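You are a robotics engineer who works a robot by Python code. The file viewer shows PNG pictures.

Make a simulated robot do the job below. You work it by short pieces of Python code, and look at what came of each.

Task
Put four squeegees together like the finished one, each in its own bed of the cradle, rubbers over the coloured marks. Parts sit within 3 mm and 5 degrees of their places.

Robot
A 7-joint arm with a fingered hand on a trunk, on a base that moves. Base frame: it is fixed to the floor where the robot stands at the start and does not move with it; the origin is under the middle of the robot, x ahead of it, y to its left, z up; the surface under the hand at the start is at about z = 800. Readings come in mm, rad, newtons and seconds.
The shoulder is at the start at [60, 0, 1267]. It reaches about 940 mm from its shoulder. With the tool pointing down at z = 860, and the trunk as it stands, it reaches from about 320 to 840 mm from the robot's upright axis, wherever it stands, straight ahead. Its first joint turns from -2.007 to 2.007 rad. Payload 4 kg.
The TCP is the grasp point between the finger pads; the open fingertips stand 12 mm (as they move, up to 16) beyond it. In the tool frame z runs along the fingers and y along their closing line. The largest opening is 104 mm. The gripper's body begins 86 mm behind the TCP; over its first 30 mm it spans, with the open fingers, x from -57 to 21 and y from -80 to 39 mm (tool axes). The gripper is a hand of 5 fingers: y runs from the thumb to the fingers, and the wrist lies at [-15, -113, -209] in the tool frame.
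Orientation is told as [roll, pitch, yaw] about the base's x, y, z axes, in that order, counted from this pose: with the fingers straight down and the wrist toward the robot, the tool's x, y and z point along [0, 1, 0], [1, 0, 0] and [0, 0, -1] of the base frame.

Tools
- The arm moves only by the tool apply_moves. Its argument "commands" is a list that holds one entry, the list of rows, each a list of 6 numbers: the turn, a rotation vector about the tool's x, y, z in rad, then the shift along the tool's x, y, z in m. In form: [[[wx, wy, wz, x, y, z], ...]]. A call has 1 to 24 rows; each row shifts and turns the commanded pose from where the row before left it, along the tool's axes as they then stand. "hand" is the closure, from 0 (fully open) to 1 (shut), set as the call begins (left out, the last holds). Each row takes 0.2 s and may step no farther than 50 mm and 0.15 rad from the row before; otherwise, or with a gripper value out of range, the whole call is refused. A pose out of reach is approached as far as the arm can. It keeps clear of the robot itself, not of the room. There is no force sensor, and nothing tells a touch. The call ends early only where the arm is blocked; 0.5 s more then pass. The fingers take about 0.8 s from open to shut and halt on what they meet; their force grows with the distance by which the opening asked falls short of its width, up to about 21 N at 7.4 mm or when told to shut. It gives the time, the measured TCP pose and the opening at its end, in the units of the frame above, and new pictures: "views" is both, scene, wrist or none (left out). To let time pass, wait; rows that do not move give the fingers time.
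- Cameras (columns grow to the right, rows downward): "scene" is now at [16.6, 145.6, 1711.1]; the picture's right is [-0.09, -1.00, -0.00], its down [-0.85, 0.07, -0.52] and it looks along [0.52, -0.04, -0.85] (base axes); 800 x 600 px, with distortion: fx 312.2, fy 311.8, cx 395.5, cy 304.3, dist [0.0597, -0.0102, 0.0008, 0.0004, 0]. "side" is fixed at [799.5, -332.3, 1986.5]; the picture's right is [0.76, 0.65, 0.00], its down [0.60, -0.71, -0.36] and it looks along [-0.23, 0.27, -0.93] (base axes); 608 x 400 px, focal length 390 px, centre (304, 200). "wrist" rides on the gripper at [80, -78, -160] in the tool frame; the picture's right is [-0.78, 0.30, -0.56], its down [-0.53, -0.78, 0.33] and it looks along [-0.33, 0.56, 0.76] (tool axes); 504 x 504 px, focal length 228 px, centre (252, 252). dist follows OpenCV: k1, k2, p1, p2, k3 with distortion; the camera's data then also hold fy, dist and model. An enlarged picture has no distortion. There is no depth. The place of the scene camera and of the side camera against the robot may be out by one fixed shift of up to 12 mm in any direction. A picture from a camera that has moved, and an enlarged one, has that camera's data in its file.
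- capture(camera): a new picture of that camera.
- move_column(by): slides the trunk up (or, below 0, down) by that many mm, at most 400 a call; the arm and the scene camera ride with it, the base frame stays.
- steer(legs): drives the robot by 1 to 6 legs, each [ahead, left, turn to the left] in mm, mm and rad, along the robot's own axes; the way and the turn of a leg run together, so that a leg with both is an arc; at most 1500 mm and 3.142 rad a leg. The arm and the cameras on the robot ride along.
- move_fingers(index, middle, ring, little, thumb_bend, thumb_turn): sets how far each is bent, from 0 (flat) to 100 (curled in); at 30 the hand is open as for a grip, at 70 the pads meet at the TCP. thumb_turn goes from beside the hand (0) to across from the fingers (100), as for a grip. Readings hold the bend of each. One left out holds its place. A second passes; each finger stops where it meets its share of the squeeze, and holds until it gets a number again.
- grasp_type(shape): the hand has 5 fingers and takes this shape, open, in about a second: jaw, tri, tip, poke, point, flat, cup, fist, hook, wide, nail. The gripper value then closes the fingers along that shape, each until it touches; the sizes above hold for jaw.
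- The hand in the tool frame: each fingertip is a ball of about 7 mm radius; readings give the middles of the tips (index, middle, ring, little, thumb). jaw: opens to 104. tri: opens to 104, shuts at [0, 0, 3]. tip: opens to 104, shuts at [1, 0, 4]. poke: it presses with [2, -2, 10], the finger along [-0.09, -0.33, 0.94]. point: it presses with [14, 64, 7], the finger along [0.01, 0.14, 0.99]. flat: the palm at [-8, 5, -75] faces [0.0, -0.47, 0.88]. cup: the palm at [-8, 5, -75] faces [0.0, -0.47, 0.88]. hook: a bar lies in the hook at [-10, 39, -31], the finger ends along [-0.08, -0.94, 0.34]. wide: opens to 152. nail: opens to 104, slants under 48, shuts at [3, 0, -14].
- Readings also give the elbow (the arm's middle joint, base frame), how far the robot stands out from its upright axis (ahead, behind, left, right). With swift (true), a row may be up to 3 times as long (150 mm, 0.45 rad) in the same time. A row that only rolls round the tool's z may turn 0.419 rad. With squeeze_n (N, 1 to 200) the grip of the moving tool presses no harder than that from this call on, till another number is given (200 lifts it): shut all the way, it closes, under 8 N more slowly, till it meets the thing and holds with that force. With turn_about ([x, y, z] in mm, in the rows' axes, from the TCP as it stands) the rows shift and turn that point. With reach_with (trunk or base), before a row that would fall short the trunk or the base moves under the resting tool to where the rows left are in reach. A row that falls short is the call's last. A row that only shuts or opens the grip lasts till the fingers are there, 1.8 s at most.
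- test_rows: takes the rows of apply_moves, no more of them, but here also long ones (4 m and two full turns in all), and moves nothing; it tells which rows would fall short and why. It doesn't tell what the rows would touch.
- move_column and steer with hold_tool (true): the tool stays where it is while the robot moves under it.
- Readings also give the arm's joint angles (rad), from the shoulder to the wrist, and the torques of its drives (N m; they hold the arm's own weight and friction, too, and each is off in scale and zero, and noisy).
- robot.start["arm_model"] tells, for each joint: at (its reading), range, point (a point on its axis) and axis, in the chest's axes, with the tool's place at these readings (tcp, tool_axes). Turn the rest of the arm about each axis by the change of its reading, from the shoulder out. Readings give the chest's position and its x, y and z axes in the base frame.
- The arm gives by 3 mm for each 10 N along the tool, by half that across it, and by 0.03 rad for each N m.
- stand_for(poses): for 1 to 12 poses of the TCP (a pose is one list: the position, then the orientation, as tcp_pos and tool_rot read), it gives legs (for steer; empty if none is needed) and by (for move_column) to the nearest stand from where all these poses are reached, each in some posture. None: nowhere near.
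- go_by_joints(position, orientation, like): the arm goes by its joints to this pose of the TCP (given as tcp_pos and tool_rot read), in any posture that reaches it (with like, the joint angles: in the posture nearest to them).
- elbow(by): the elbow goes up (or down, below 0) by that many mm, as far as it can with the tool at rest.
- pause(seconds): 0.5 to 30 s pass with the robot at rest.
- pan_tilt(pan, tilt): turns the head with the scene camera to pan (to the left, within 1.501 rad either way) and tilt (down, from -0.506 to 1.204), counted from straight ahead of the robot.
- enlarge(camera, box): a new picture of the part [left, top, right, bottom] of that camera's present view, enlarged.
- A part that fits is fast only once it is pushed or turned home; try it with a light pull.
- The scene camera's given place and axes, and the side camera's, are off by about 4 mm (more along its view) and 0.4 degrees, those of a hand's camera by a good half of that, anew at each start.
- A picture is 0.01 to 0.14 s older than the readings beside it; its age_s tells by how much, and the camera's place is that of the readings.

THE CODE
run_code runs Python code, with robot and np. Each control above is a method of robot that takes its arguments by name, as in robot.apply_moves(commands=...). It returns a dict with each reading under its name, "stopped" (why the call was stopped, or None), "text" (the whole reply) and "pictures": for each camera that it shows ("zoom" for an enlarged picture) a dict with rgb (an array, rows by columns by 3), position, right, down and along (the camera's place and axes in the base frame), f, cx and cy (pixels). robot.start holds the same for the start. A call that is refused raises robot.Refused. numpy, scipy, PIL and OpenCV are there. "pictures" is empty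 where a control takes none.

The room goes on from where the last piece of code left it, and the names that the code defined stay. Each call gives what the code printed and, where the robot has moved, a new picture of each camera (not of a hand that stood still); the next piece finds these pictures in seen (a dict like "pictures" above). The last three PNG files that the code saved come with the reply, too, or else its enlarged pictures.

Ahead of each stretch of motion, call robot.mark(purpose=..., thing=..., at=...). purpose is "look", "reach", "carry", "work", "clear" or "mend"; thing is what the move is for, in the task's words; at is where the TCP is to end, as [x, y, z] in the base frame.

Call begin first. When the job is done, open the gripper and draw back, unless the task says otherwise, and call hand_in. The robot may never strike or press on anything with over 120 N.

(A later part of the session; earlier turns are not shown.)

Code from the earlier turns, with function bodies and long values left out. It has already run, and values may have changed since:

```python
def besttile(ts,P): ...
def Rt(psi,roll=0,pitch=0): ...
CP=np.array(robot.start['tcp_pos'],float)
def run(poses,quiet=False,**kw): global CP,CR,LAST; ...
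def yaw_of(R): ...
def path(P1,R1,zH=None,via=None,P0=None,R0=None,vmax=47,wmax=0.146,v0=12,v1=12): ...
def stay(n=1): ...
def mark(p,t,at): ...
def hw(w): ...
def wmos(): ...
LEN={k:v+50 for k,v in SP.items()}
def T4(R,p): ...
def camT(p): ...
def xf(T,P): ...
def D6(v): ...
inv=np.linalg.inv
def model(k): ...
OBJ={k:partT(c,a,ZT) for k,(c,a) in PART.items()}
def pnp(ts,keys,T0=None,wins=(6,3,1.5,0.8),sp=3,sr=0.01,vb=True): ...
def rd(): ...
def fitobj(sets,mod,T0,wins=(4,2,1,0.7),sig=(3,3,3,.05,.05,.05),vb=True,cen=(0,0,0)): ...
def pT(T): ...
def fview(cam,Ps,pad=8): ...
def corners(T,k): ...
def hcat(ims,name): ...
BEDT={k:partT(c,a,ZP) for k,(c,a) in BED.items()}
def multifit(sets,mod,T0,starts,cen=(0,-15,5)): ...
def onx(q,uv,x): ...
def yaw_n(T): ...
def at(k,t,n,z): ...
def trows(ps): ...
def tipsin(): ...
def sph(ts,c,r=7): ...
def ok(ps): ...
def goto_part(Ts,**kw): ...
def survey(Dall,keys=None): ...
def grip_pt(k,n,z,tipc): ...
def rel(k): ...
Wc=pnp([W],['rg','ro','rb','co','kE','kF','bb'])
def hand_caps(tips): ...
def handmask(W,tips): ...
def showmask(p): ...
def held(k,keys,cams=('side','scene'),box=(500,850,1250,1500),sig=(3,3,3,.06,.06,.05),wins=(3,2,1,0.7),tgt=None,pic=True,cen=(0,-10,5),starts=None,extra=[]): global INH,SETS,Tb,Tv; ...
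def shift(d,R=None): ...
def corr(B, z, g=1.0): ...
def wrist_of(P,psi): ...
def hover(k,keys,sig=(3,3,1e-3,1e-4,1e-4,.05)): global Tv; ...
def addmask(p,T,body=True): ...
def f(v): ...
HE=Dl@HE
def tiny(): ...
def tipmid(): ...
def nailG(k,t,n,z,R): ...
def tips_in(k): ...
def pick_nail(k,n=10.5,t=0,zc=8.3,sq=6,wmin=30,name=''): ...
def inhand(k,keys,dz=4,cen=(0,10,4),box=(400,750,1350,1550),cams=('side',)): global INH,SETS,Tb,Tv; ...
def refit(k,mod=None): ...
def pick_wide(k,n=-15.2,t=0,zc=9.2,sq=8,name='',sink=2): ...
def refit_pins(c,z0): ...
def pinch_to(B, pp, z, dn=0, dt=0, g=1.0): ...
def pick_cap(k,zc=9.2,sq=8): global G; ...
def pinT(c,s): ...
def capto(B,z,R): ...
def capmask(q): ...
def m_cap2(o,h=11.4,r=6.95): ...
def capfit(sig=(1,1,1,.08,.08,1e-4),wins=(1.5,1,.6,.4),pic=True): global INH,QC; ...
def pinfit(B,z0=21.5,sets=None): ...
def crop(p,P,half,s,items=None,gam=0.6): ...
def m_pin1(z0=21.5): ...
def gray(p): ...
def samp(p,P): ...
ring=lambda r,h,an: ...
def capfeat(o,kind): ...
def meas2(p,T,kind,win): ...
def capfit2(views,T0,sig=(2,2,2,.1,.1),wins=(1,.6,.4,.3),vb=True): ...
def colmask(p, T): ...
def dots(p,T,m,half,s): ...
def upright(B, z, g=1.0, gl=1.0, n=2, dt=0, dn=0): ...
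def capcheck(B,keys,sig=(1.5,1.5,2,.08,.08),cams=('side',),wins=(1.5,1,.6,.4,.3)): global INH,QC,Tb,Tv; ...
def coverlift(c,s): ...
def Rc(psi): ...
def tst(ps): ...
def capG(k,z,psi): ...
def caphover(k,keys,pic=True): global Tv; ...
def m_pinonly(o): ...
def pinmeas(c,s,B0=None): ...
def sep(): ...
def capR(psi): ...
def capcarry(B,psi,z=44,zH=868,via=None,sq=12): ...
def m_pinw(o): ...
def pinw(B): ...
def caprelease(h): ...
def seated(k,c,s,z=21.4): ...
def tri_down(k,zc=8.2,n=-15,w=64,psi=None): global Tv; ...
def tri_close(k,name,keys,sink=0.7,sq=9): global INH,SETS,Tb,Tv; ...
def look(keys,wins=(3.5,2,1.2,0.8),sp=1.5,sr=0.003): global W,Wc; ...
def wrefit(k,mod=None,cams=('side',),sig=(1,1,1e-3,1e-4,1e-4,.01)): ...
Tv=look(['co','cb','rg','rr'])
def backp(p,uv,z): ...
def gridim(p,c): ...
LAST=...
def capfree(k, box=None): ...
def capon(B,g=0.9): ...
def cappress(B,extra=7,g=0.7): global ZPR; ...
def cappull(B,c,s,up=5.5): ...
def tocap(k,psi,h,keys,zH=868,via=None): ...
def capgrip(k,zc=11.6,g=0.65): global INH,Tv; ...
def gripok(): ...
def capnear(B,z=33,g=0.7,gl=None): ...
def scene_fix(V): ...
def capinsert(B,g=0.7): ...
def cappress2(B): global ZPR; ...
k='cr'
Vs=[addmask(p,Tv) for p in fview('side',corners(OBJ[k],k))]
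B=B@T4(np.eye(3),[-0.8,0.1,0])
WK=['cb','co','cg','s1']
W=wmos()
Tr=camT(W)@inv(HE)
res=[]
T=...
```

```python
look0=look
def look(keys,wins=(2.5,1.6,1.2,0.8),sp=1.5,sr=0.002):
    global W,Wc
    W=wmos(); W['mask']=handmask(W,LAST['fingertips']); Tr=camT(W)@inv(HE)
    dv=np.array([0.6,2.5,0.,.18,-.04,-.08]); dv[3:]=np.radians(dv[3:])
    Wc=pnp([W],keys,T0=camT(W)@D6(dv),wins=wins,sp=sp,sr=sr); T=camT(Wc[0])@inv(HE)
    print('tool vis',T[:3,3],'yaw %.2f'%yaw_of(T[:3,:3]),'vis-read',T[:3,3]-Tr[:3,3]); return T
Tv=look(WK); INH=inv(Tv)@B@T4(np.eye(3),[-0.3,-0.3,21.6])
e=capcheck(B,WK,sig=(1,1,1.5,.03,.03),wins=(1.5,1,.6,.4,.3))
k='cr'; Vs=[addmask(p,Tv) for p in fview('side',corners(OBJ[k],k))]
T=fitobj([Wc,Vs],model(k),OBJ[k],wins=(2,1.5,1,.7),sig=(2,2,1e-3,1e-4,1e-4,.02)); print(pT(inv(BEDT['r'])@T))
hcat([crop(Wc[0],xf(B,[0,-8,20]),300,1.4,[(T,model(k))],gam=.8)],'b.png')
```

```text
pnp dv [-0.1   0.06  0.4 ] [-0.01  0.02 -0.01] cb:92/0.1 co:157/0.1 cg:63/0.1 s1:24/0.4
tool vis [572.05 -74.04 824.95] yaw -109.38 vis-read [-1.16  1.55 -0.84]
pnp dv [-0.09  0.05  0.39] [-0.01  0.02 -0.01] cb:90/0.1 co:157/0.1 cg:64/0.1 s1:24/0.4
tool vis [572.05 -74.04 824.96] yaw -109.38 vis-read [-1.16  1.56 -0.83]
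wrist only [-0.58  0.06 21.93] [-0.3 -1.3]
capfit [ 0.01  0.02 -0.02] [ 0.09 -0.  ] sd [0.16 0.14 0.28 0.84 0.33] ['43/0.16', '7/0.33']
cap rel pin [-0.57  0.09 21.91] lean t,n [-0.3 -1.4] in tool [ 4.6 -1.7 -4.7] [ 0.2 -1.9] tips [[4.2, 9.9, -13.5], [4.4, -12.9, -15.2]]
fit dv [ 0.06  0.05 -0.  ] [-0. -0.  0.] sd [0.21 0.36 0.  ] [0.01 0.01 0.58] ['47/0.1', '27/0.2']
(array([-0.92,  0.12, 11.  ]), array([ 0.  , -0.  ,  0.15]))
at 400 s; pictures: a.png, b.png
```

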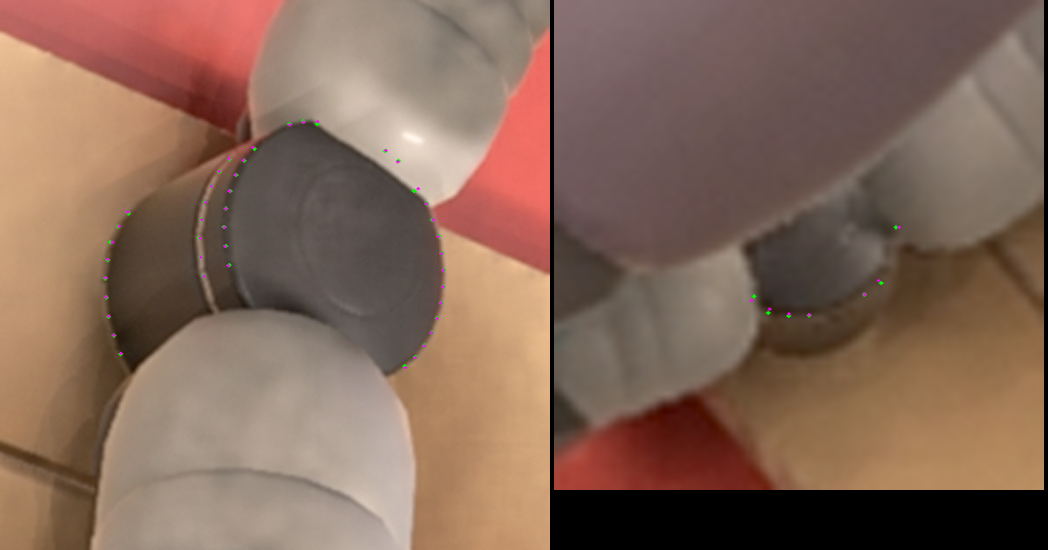

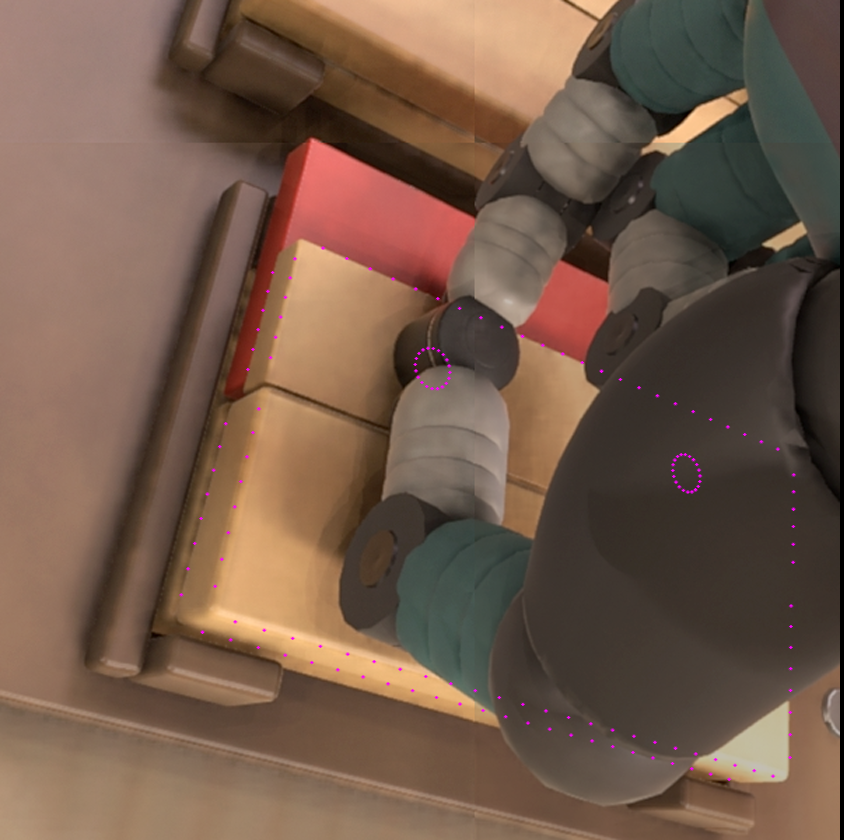

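```python
ZPR=6.3; OBJ['cr']=T; B=B@T4(np.eye(3),[-0.6,0,0]); h=cappull(B,'r',-1,up=5.5)
```

```text
t 401.3 tcp [571.8, -75.9, 830.6] rot [  -0.46   -3.32 -109.15] w 5.9 stop None | meas-cmd [-0.25 -1.86 -6.16] [0.09 0.16 0.22]
[1.75, -10.96, -0.22, 1.07, -0.31, -1.07, 0.07]
pnp dv [-0.62  0.4  -0.59] [-0.04 -0.01  0.02] cb:97/0.1 co:158/0.1 cg:68/0.1 s1:24/0.4
tool vis [572.82 -74.41 830.23] yaw -109.40 vis-read [-0.25  2.41 -0.63]
wrist only [-0.7  -0.03 25.97] [-2.5 -1.8]
cap rel pin [-0.7  -0.03 25.97] lean t,n [-2.5 -1.8] in tool [ 4.4 -2.1 -3.5] [-1.6 -1.1] tips [[3.8, 8.6, -13.4], [3.5, -14.1, -14.7]]
cap rose 4.6; cover rose (score, mm) [(8, 2.8), (8, 3.2)]
at 401 s; pictures: scene, wrist, side, a.png, b.png
```

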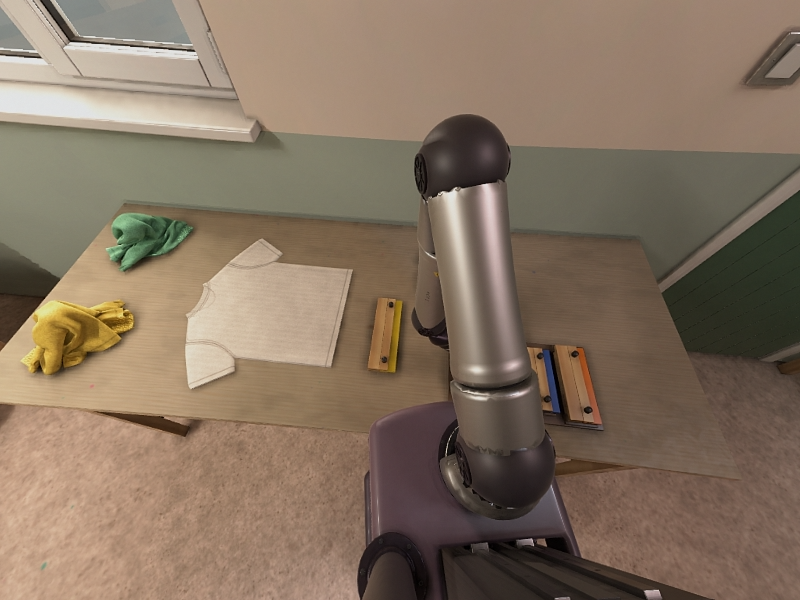

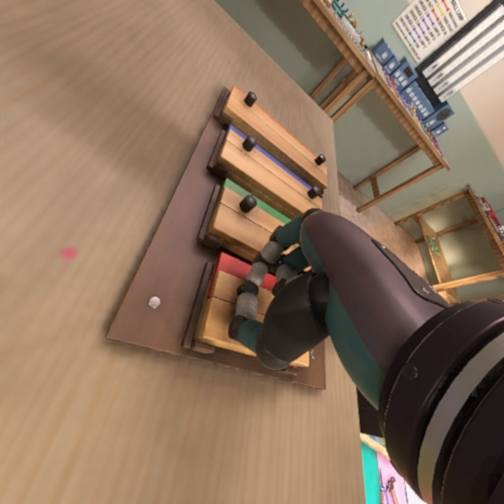

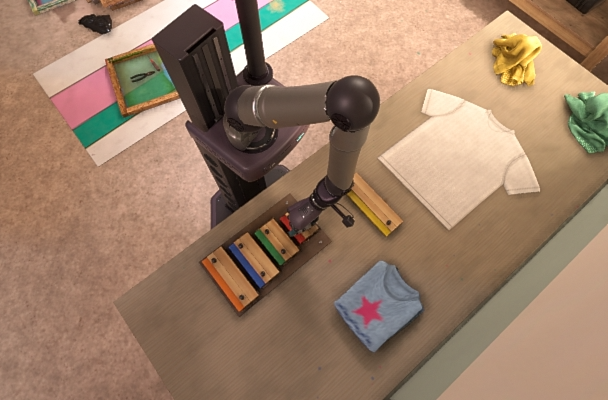

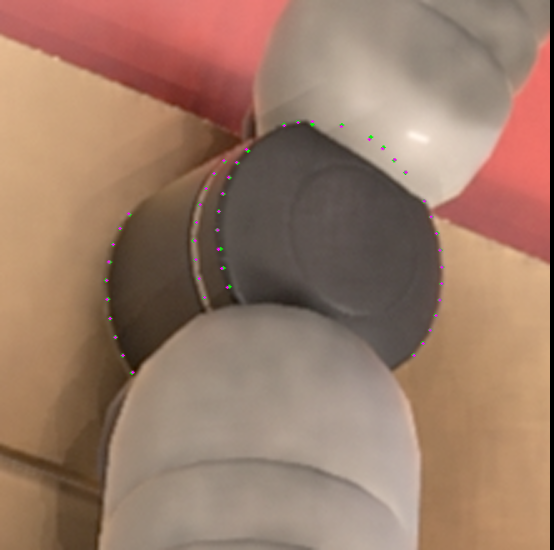

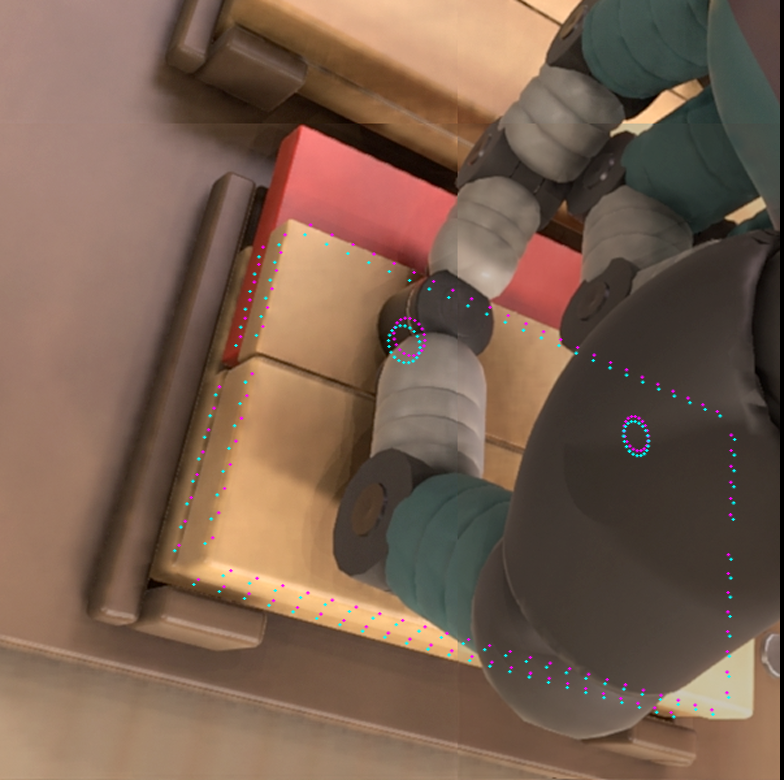

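```python
Pd=CP+[0,0,-h-0.8]
mark('work','cap',Pd); run([shift([0,0,-h-0.8])])
Pe=np.array([640.,40.,985.])
ps=path(Pe,Rt(-100),zH=985,v0=10,v1=20)
print(len(ps),ok(ps)); print(np.array([p[0] for p in ps]).round(0))
Tv=look(WK); k='cr'; Vs=[addmask(p,Tv) for p in fview('side',corners(OBJ[k],k))]
T=fitobj([Wc,Vs],model(k),OBJ[k],wins=(2,1.5,1,.7),sig=(1.5,1.5,1,.03,.05,.02)); print(pT(inv(BEDT['r'])@T))
hcat([crop(Wc[0],xf(B,[0,-8,20]),300,1.4,[(T,model(k))],gam=.8)],'b.png')
```

```text
t 402.0 tcp [571.8, -75.6, 826.6] rot [  -0.46   -3.38 -109.26] w 6.0 stop None | meas-cmd [-1.02 -1.19  1.74] [-0.12 -0.06  0.14]
8 True
[[573. -74. 839.]
 [573. -74. 864.]
 [574. -73. 900.]
 [578. -65. 940.]
 [592. -42. 970.]
 [611.  -9. 982.]
 [628.  20. 985.]
 [640.  40. 985.]]
pnp dv [-0.35  0.22 -0.66] [-0.08 -0.04 -0.04] cb:102/0.1 co:157/0.1 cg:60/0.1 s1:24/0.4
tool vis [572.43 -74.48 826.39] yaw -109.45 vis-read [-0.36  2.42 -0.42]
fit dv [-0.14  0.11  0.36] [-0.22 -0.37  0.06] sd [0.72 0.88 1.48] [2.14 1.97 1.  ] ['48/0.1', '26/0.2']
(array([-1.07,  0.23, 11.36]), array([-0.22, -0.37,  0.21]))
at 402 s; pictures: scene, wrist, side, b.png
```

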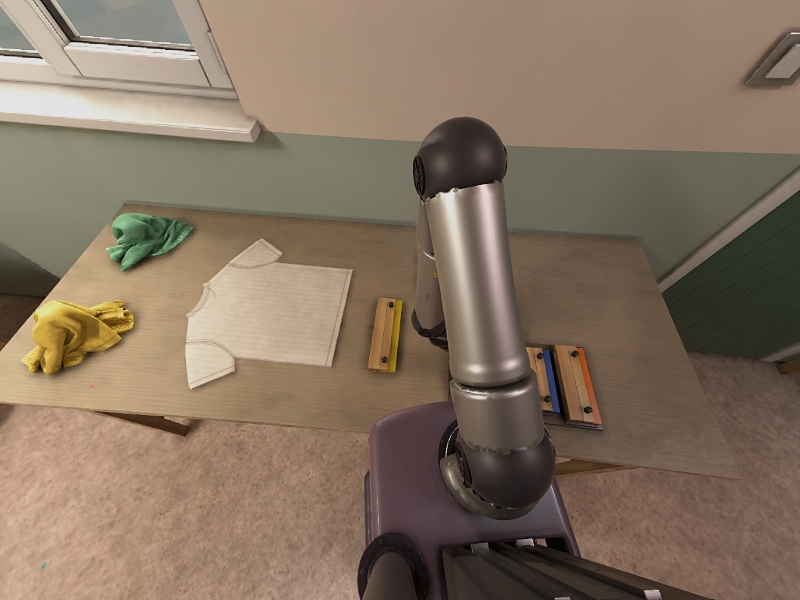

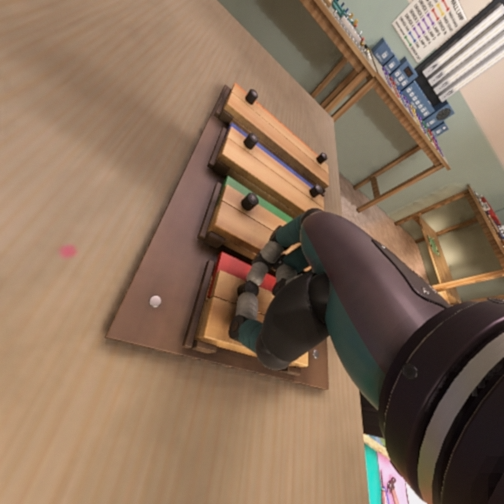

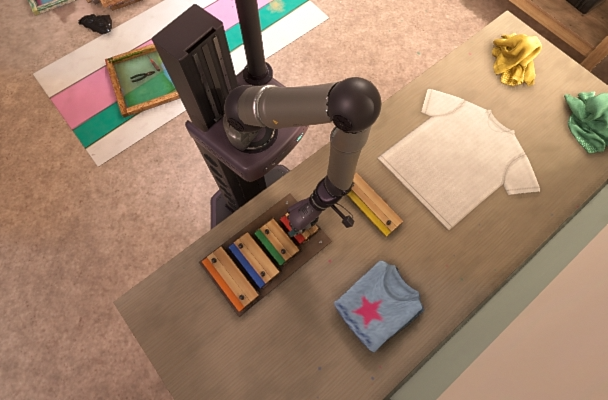

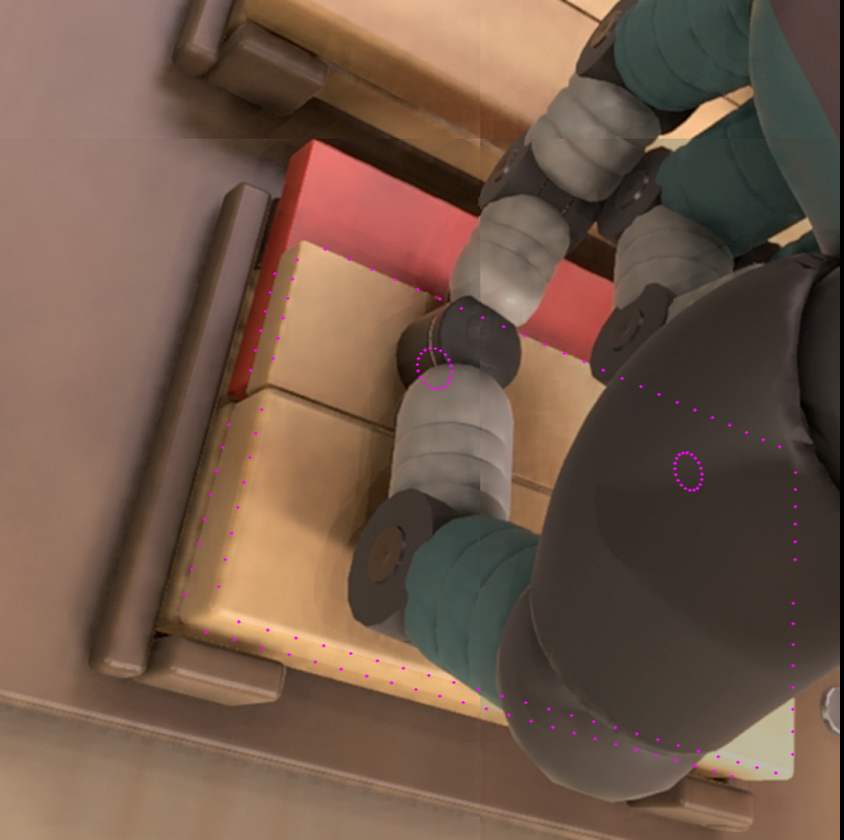

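```python
Pe=np.array([680.,70.,980.])
ps=path(Pe,Rt(-95),zH=980,v0=10,v1=15); assert ok(ps)
mark('clear','cap',Pe)
run(stay(),hand=hw(26),quiet=True); print(LAST['fingertips'][::4])
print(np.array([p[0] for p in ps]).round(0))
run(ps[:2],quiet=True); run(ps[2:],hand=0)
```

```text
[[2.3, 20.1, -13.8], [2.9, -21.5, -14.9]]
[[573. -74. 840.]
 [573. -74. 865.]
 [575. -72. 902.]
 [583. -61. 941.]
 [603. -34. 966.]
 [627.  -1. 975.]
 [651.  31. 979.]
 [669.  55. 980.]
 [680.  70. 980.]]
t 406.4 tcp [677.1, 68.4, 981.8] rot [ -0.06  -0.29 -95.  ] w 103.6 stop None | meas-cmd [-2.9 -1.6  1.8] [-0.28  0.08  0.  ]
at 406 s; pictures: scene, wrist, side
```

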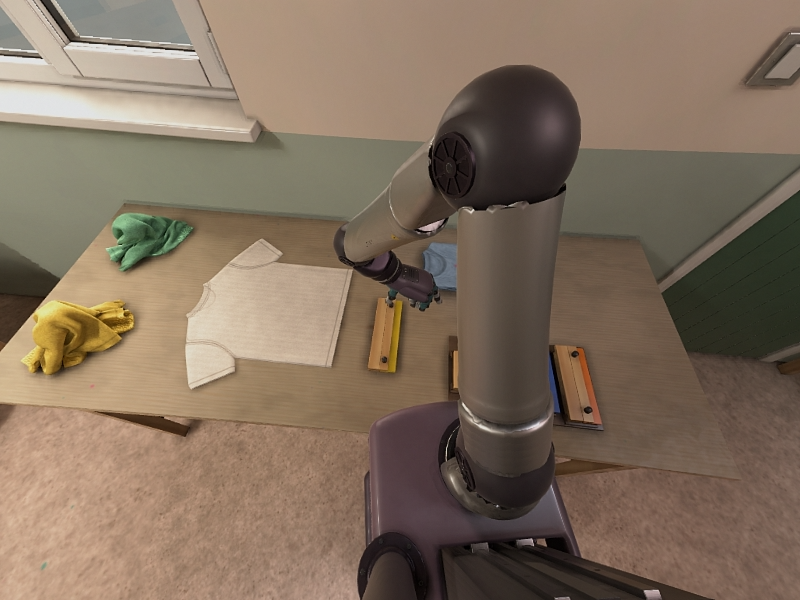

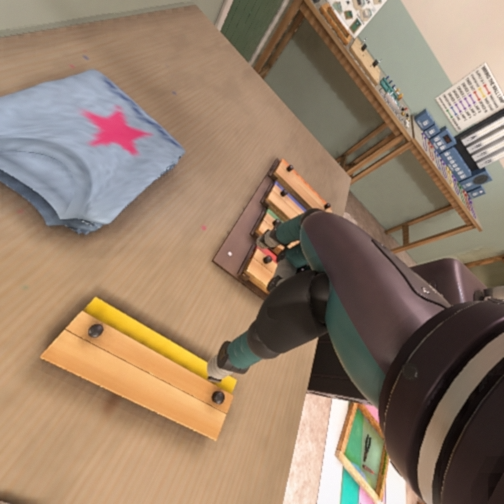

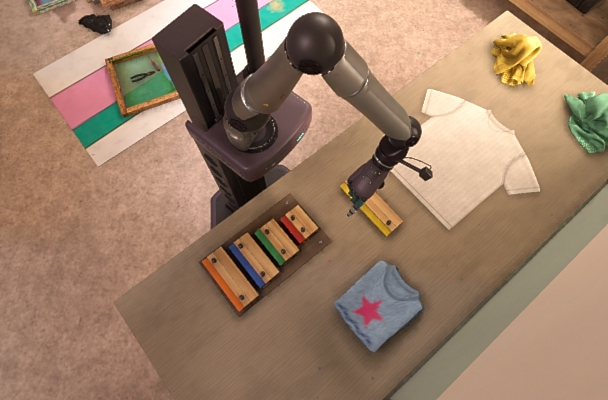

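```python
for c in 'rgbo':
    for p in 'cr':
        k=p+c
        if k not in OBJ: continue
        try:
            V=fview('side',corners(OBJ[k],k))
            T=fitobj([V],model(k),OBJ['c'+c]@inv(OBJ['c'+c])@OBJ[k],wins=(2,1,0.7),sig=(3,3,1e-3,1e-4,1e-4,.05),vb=False)
            print(k,'rel bed',pT(inv(BEDT[c])@T))
        except Exception as ex: print(k,ex)
from PIL import Image
z1=robot.enlarge(camera='side',box=[190,180,340,325])['pictures']['zoom']['rgb']; Image.fromarray(z1).resize((z1.shape[1]*2,z1.shape[0]*2),Image.LANCZOS).save('a.png')
z2=robot.enlarge(camera='wrist',box=[205,150,345,300])['pictures']['zoom']['rgb']; Image.fromarray(z2).resize((z2.shape[1]*2,z2.shape[0]*2),Image.LANCZOS).save('b.png')
z3=robot.enlarge(camera='side',box=[255,185,335,270])['pictures']['zoom']['rgb']; Image.fromarray(z3).resize((z3.shape[1]*2,z3.shape[0]*2),Image.LANCZOS).save('c.png')
```

```text
cr rel bed (array([-0.91, -0.14, 11.  ]), array([ 0.  , -0.  ,  0.08]))
rr rel bed (array([-0.08, -0.35,  7.2 ]), array([-0.  ,  0.  , -0.08]))
cg rel bed (array([-1.28,  0.28, 11.  ]), array([ 0.  , -0.  , -0.21]))
rg rel bed (array([ 1.05, -1.15,  7.2 ]), array([-0. ,  0. , -0.2]))
cb rel bed (array([-0.77, -0.13, 11.  ]), array([ 0.  , -0.  ,  0.07]))
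rb rel bed (array([ 1.63, -1.02,  7.2 ]), array([0. , 0. , 0.2]))
co rel bed (array([-0.53, -0.67, 11.  ]), array([-0.  ,  0.  ,  0.16]))
ro rel bed (array([ 0.07, -0.3 ,  7.2 ]), array([-0.  ,  0.  ,  0.19]))
at 406 s; pictures: a.png, b.png, c.png
```

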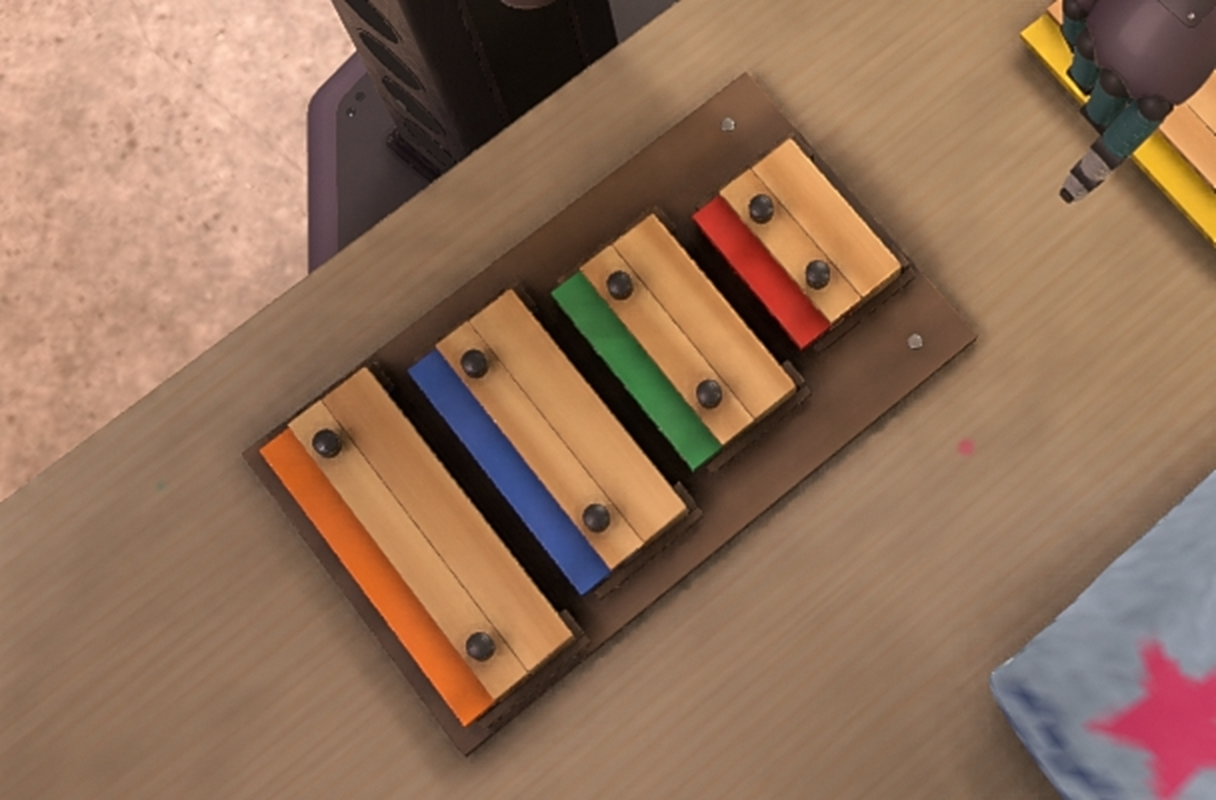

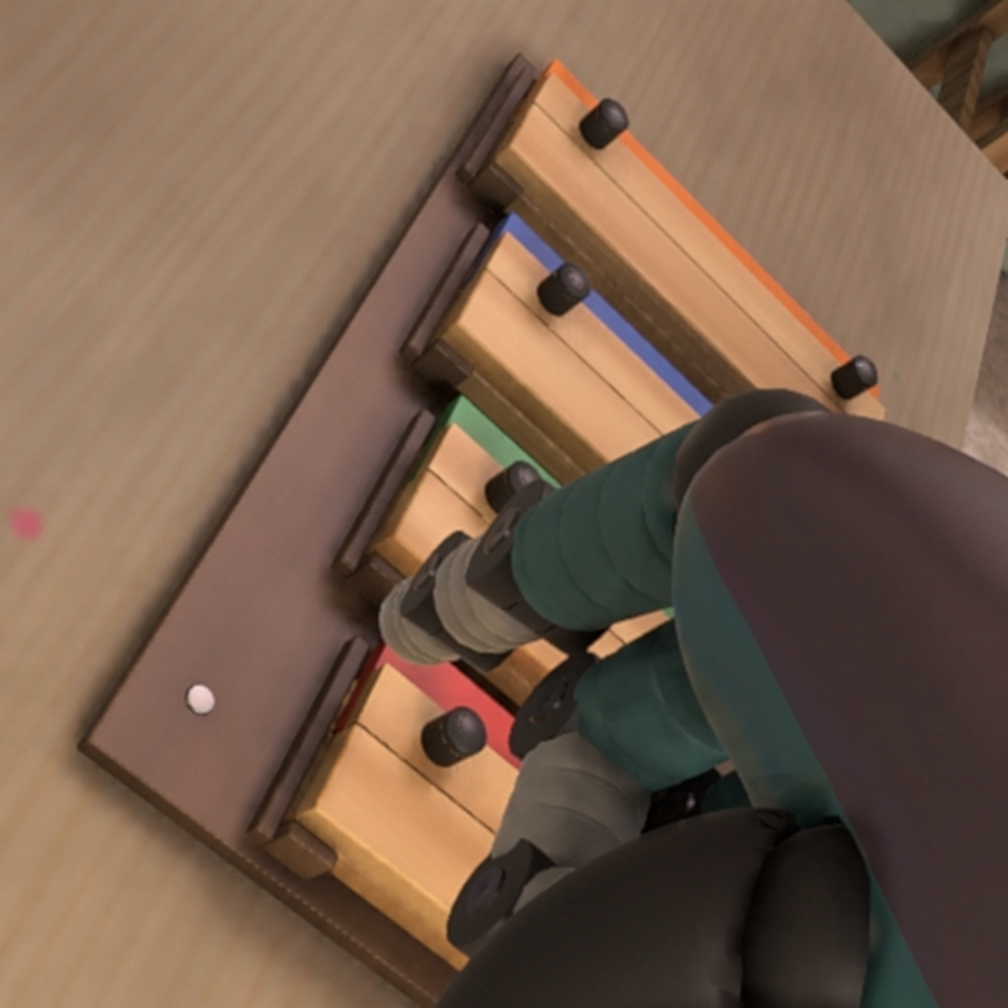

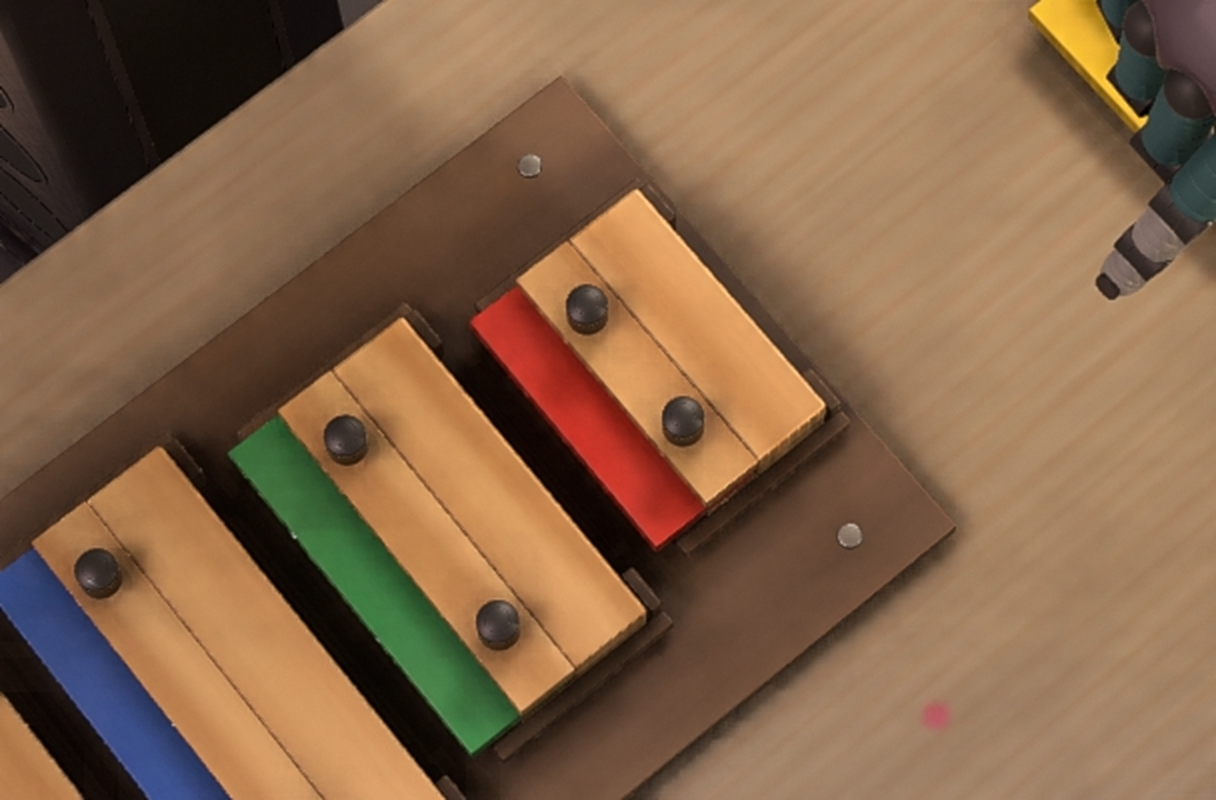

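```python
ims=[]
for c in 'rgbo':
    k='r'+c; V=fview('side',corners(OBJ[k],k))
    Tc=fitobj([V],model('c'+c),OBJ['c'+c],wins=(2,1,0.7),sig=(3,3,1e-3,1e-4,1e-4,.05),vb=False)
    T0=Tc@T4(np.eye(3),[0,0,-3.8]); L=LEN[c]/2
    print(c,'corners of rubber model',xf(inv(OBJ[k]),np.array(corners(OBJ[k],k))).round(1).tolist()[:8] if c=='r' else '')
    cs=xf(inv(OBJ[k]),np.array(corners(OBJ[k],k))); ny=cs[:,1].max()
    for s in (-1,1):
        P=xf(T0,[s*L,ny-8,4]); p=besttile(V,P)[0]
        ims.append(crop(p,P,45,3.2,[(T0,model(k))],gam=.85))
def row(l):
    hh=max(np.asarray(i).shape[0] for i in l); return np.hstack([np.pad(np.asarray(i),((0,hh-np.asarray(i).shape[0]),(0,4),(0,0))) for i in l])
a,b=row(ims[0::2]),row(ims[1::2]); ww=max(a.shape[1],b.shape[1])
Image.fromarray(np.vstack([np.pad(x,((0,4),(0,ww-x.shape[1]),(0,0))) for x in (a,b)]).astype(np.uint8)).save('a.png')
s0=robot.start['pictures']['side']['rgb']; s1=robot.capture(camera='side')['pictures']['side']['rgb']
Image.fromarray(np.vstack([np.hstack([s0,s1]),np.hstack([((s0.astype(int)+s1)//2).astype(np.uint8),np.abs(s0.astype(int)-s1).astype(np.uint8)])])).save('b.png')
```

```text
r corners of rubber model [[50.0, -41.0, 0.0], [50.0, -41.0, 30.0], [50.0, 31.0, 0.0], [50.0, 31.0, 30.0], [-50.0, -41.0, 0.0], [-50.0, -41.0, 30.0], [-50.0, 31.0, 0.0], [-50.0, 31.0, 30.0]]
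g corners of rubber model 
b corners of rubber model 
o corners of rubber model
at 406 s; pictures: a.png, b.png
```

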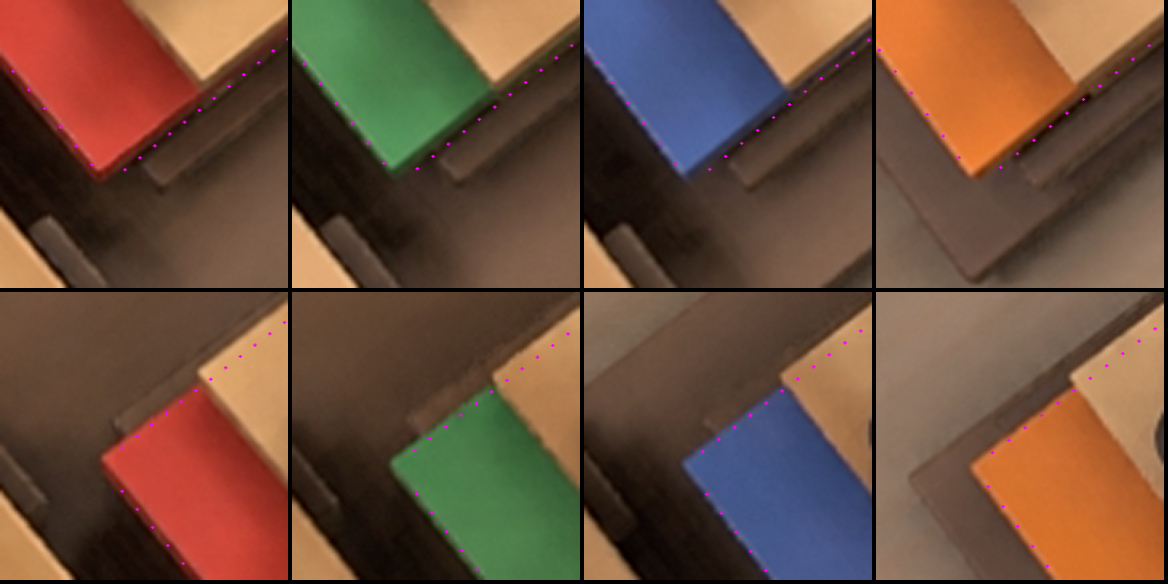

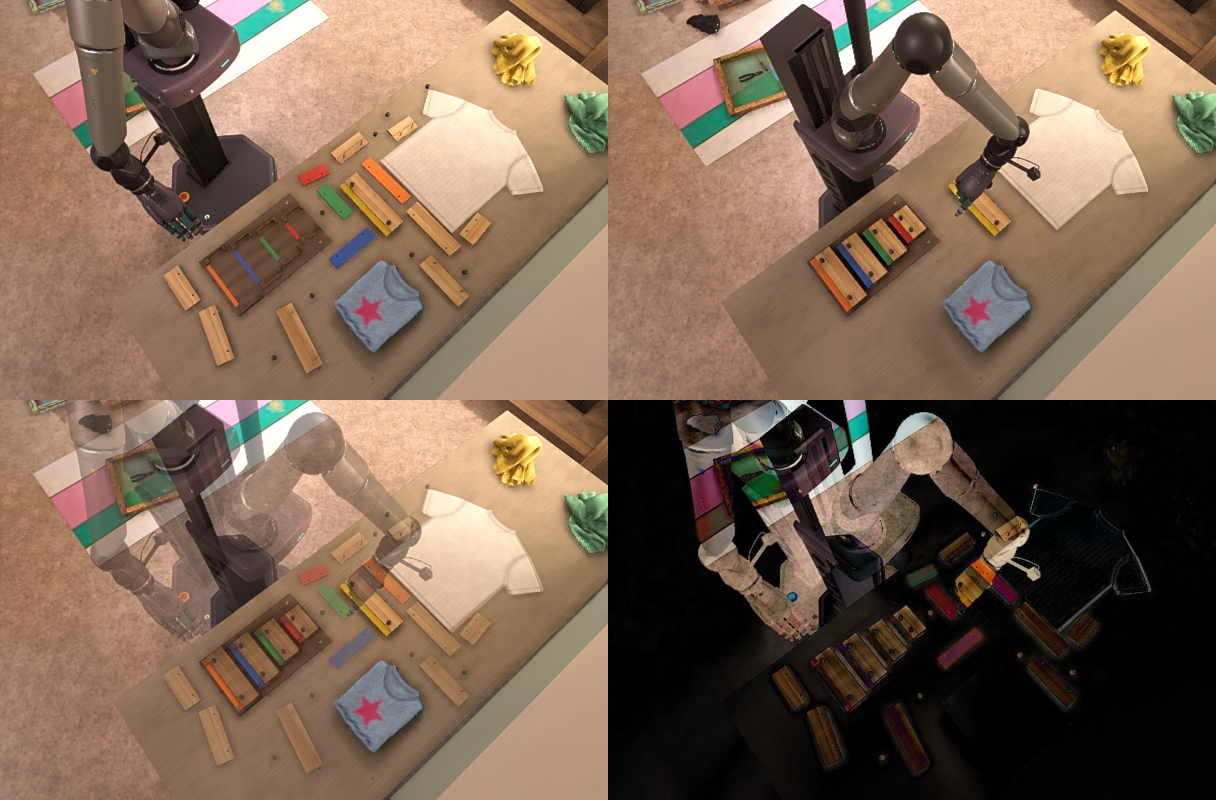

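Request:
hand_in()

```text
Handed in.
```

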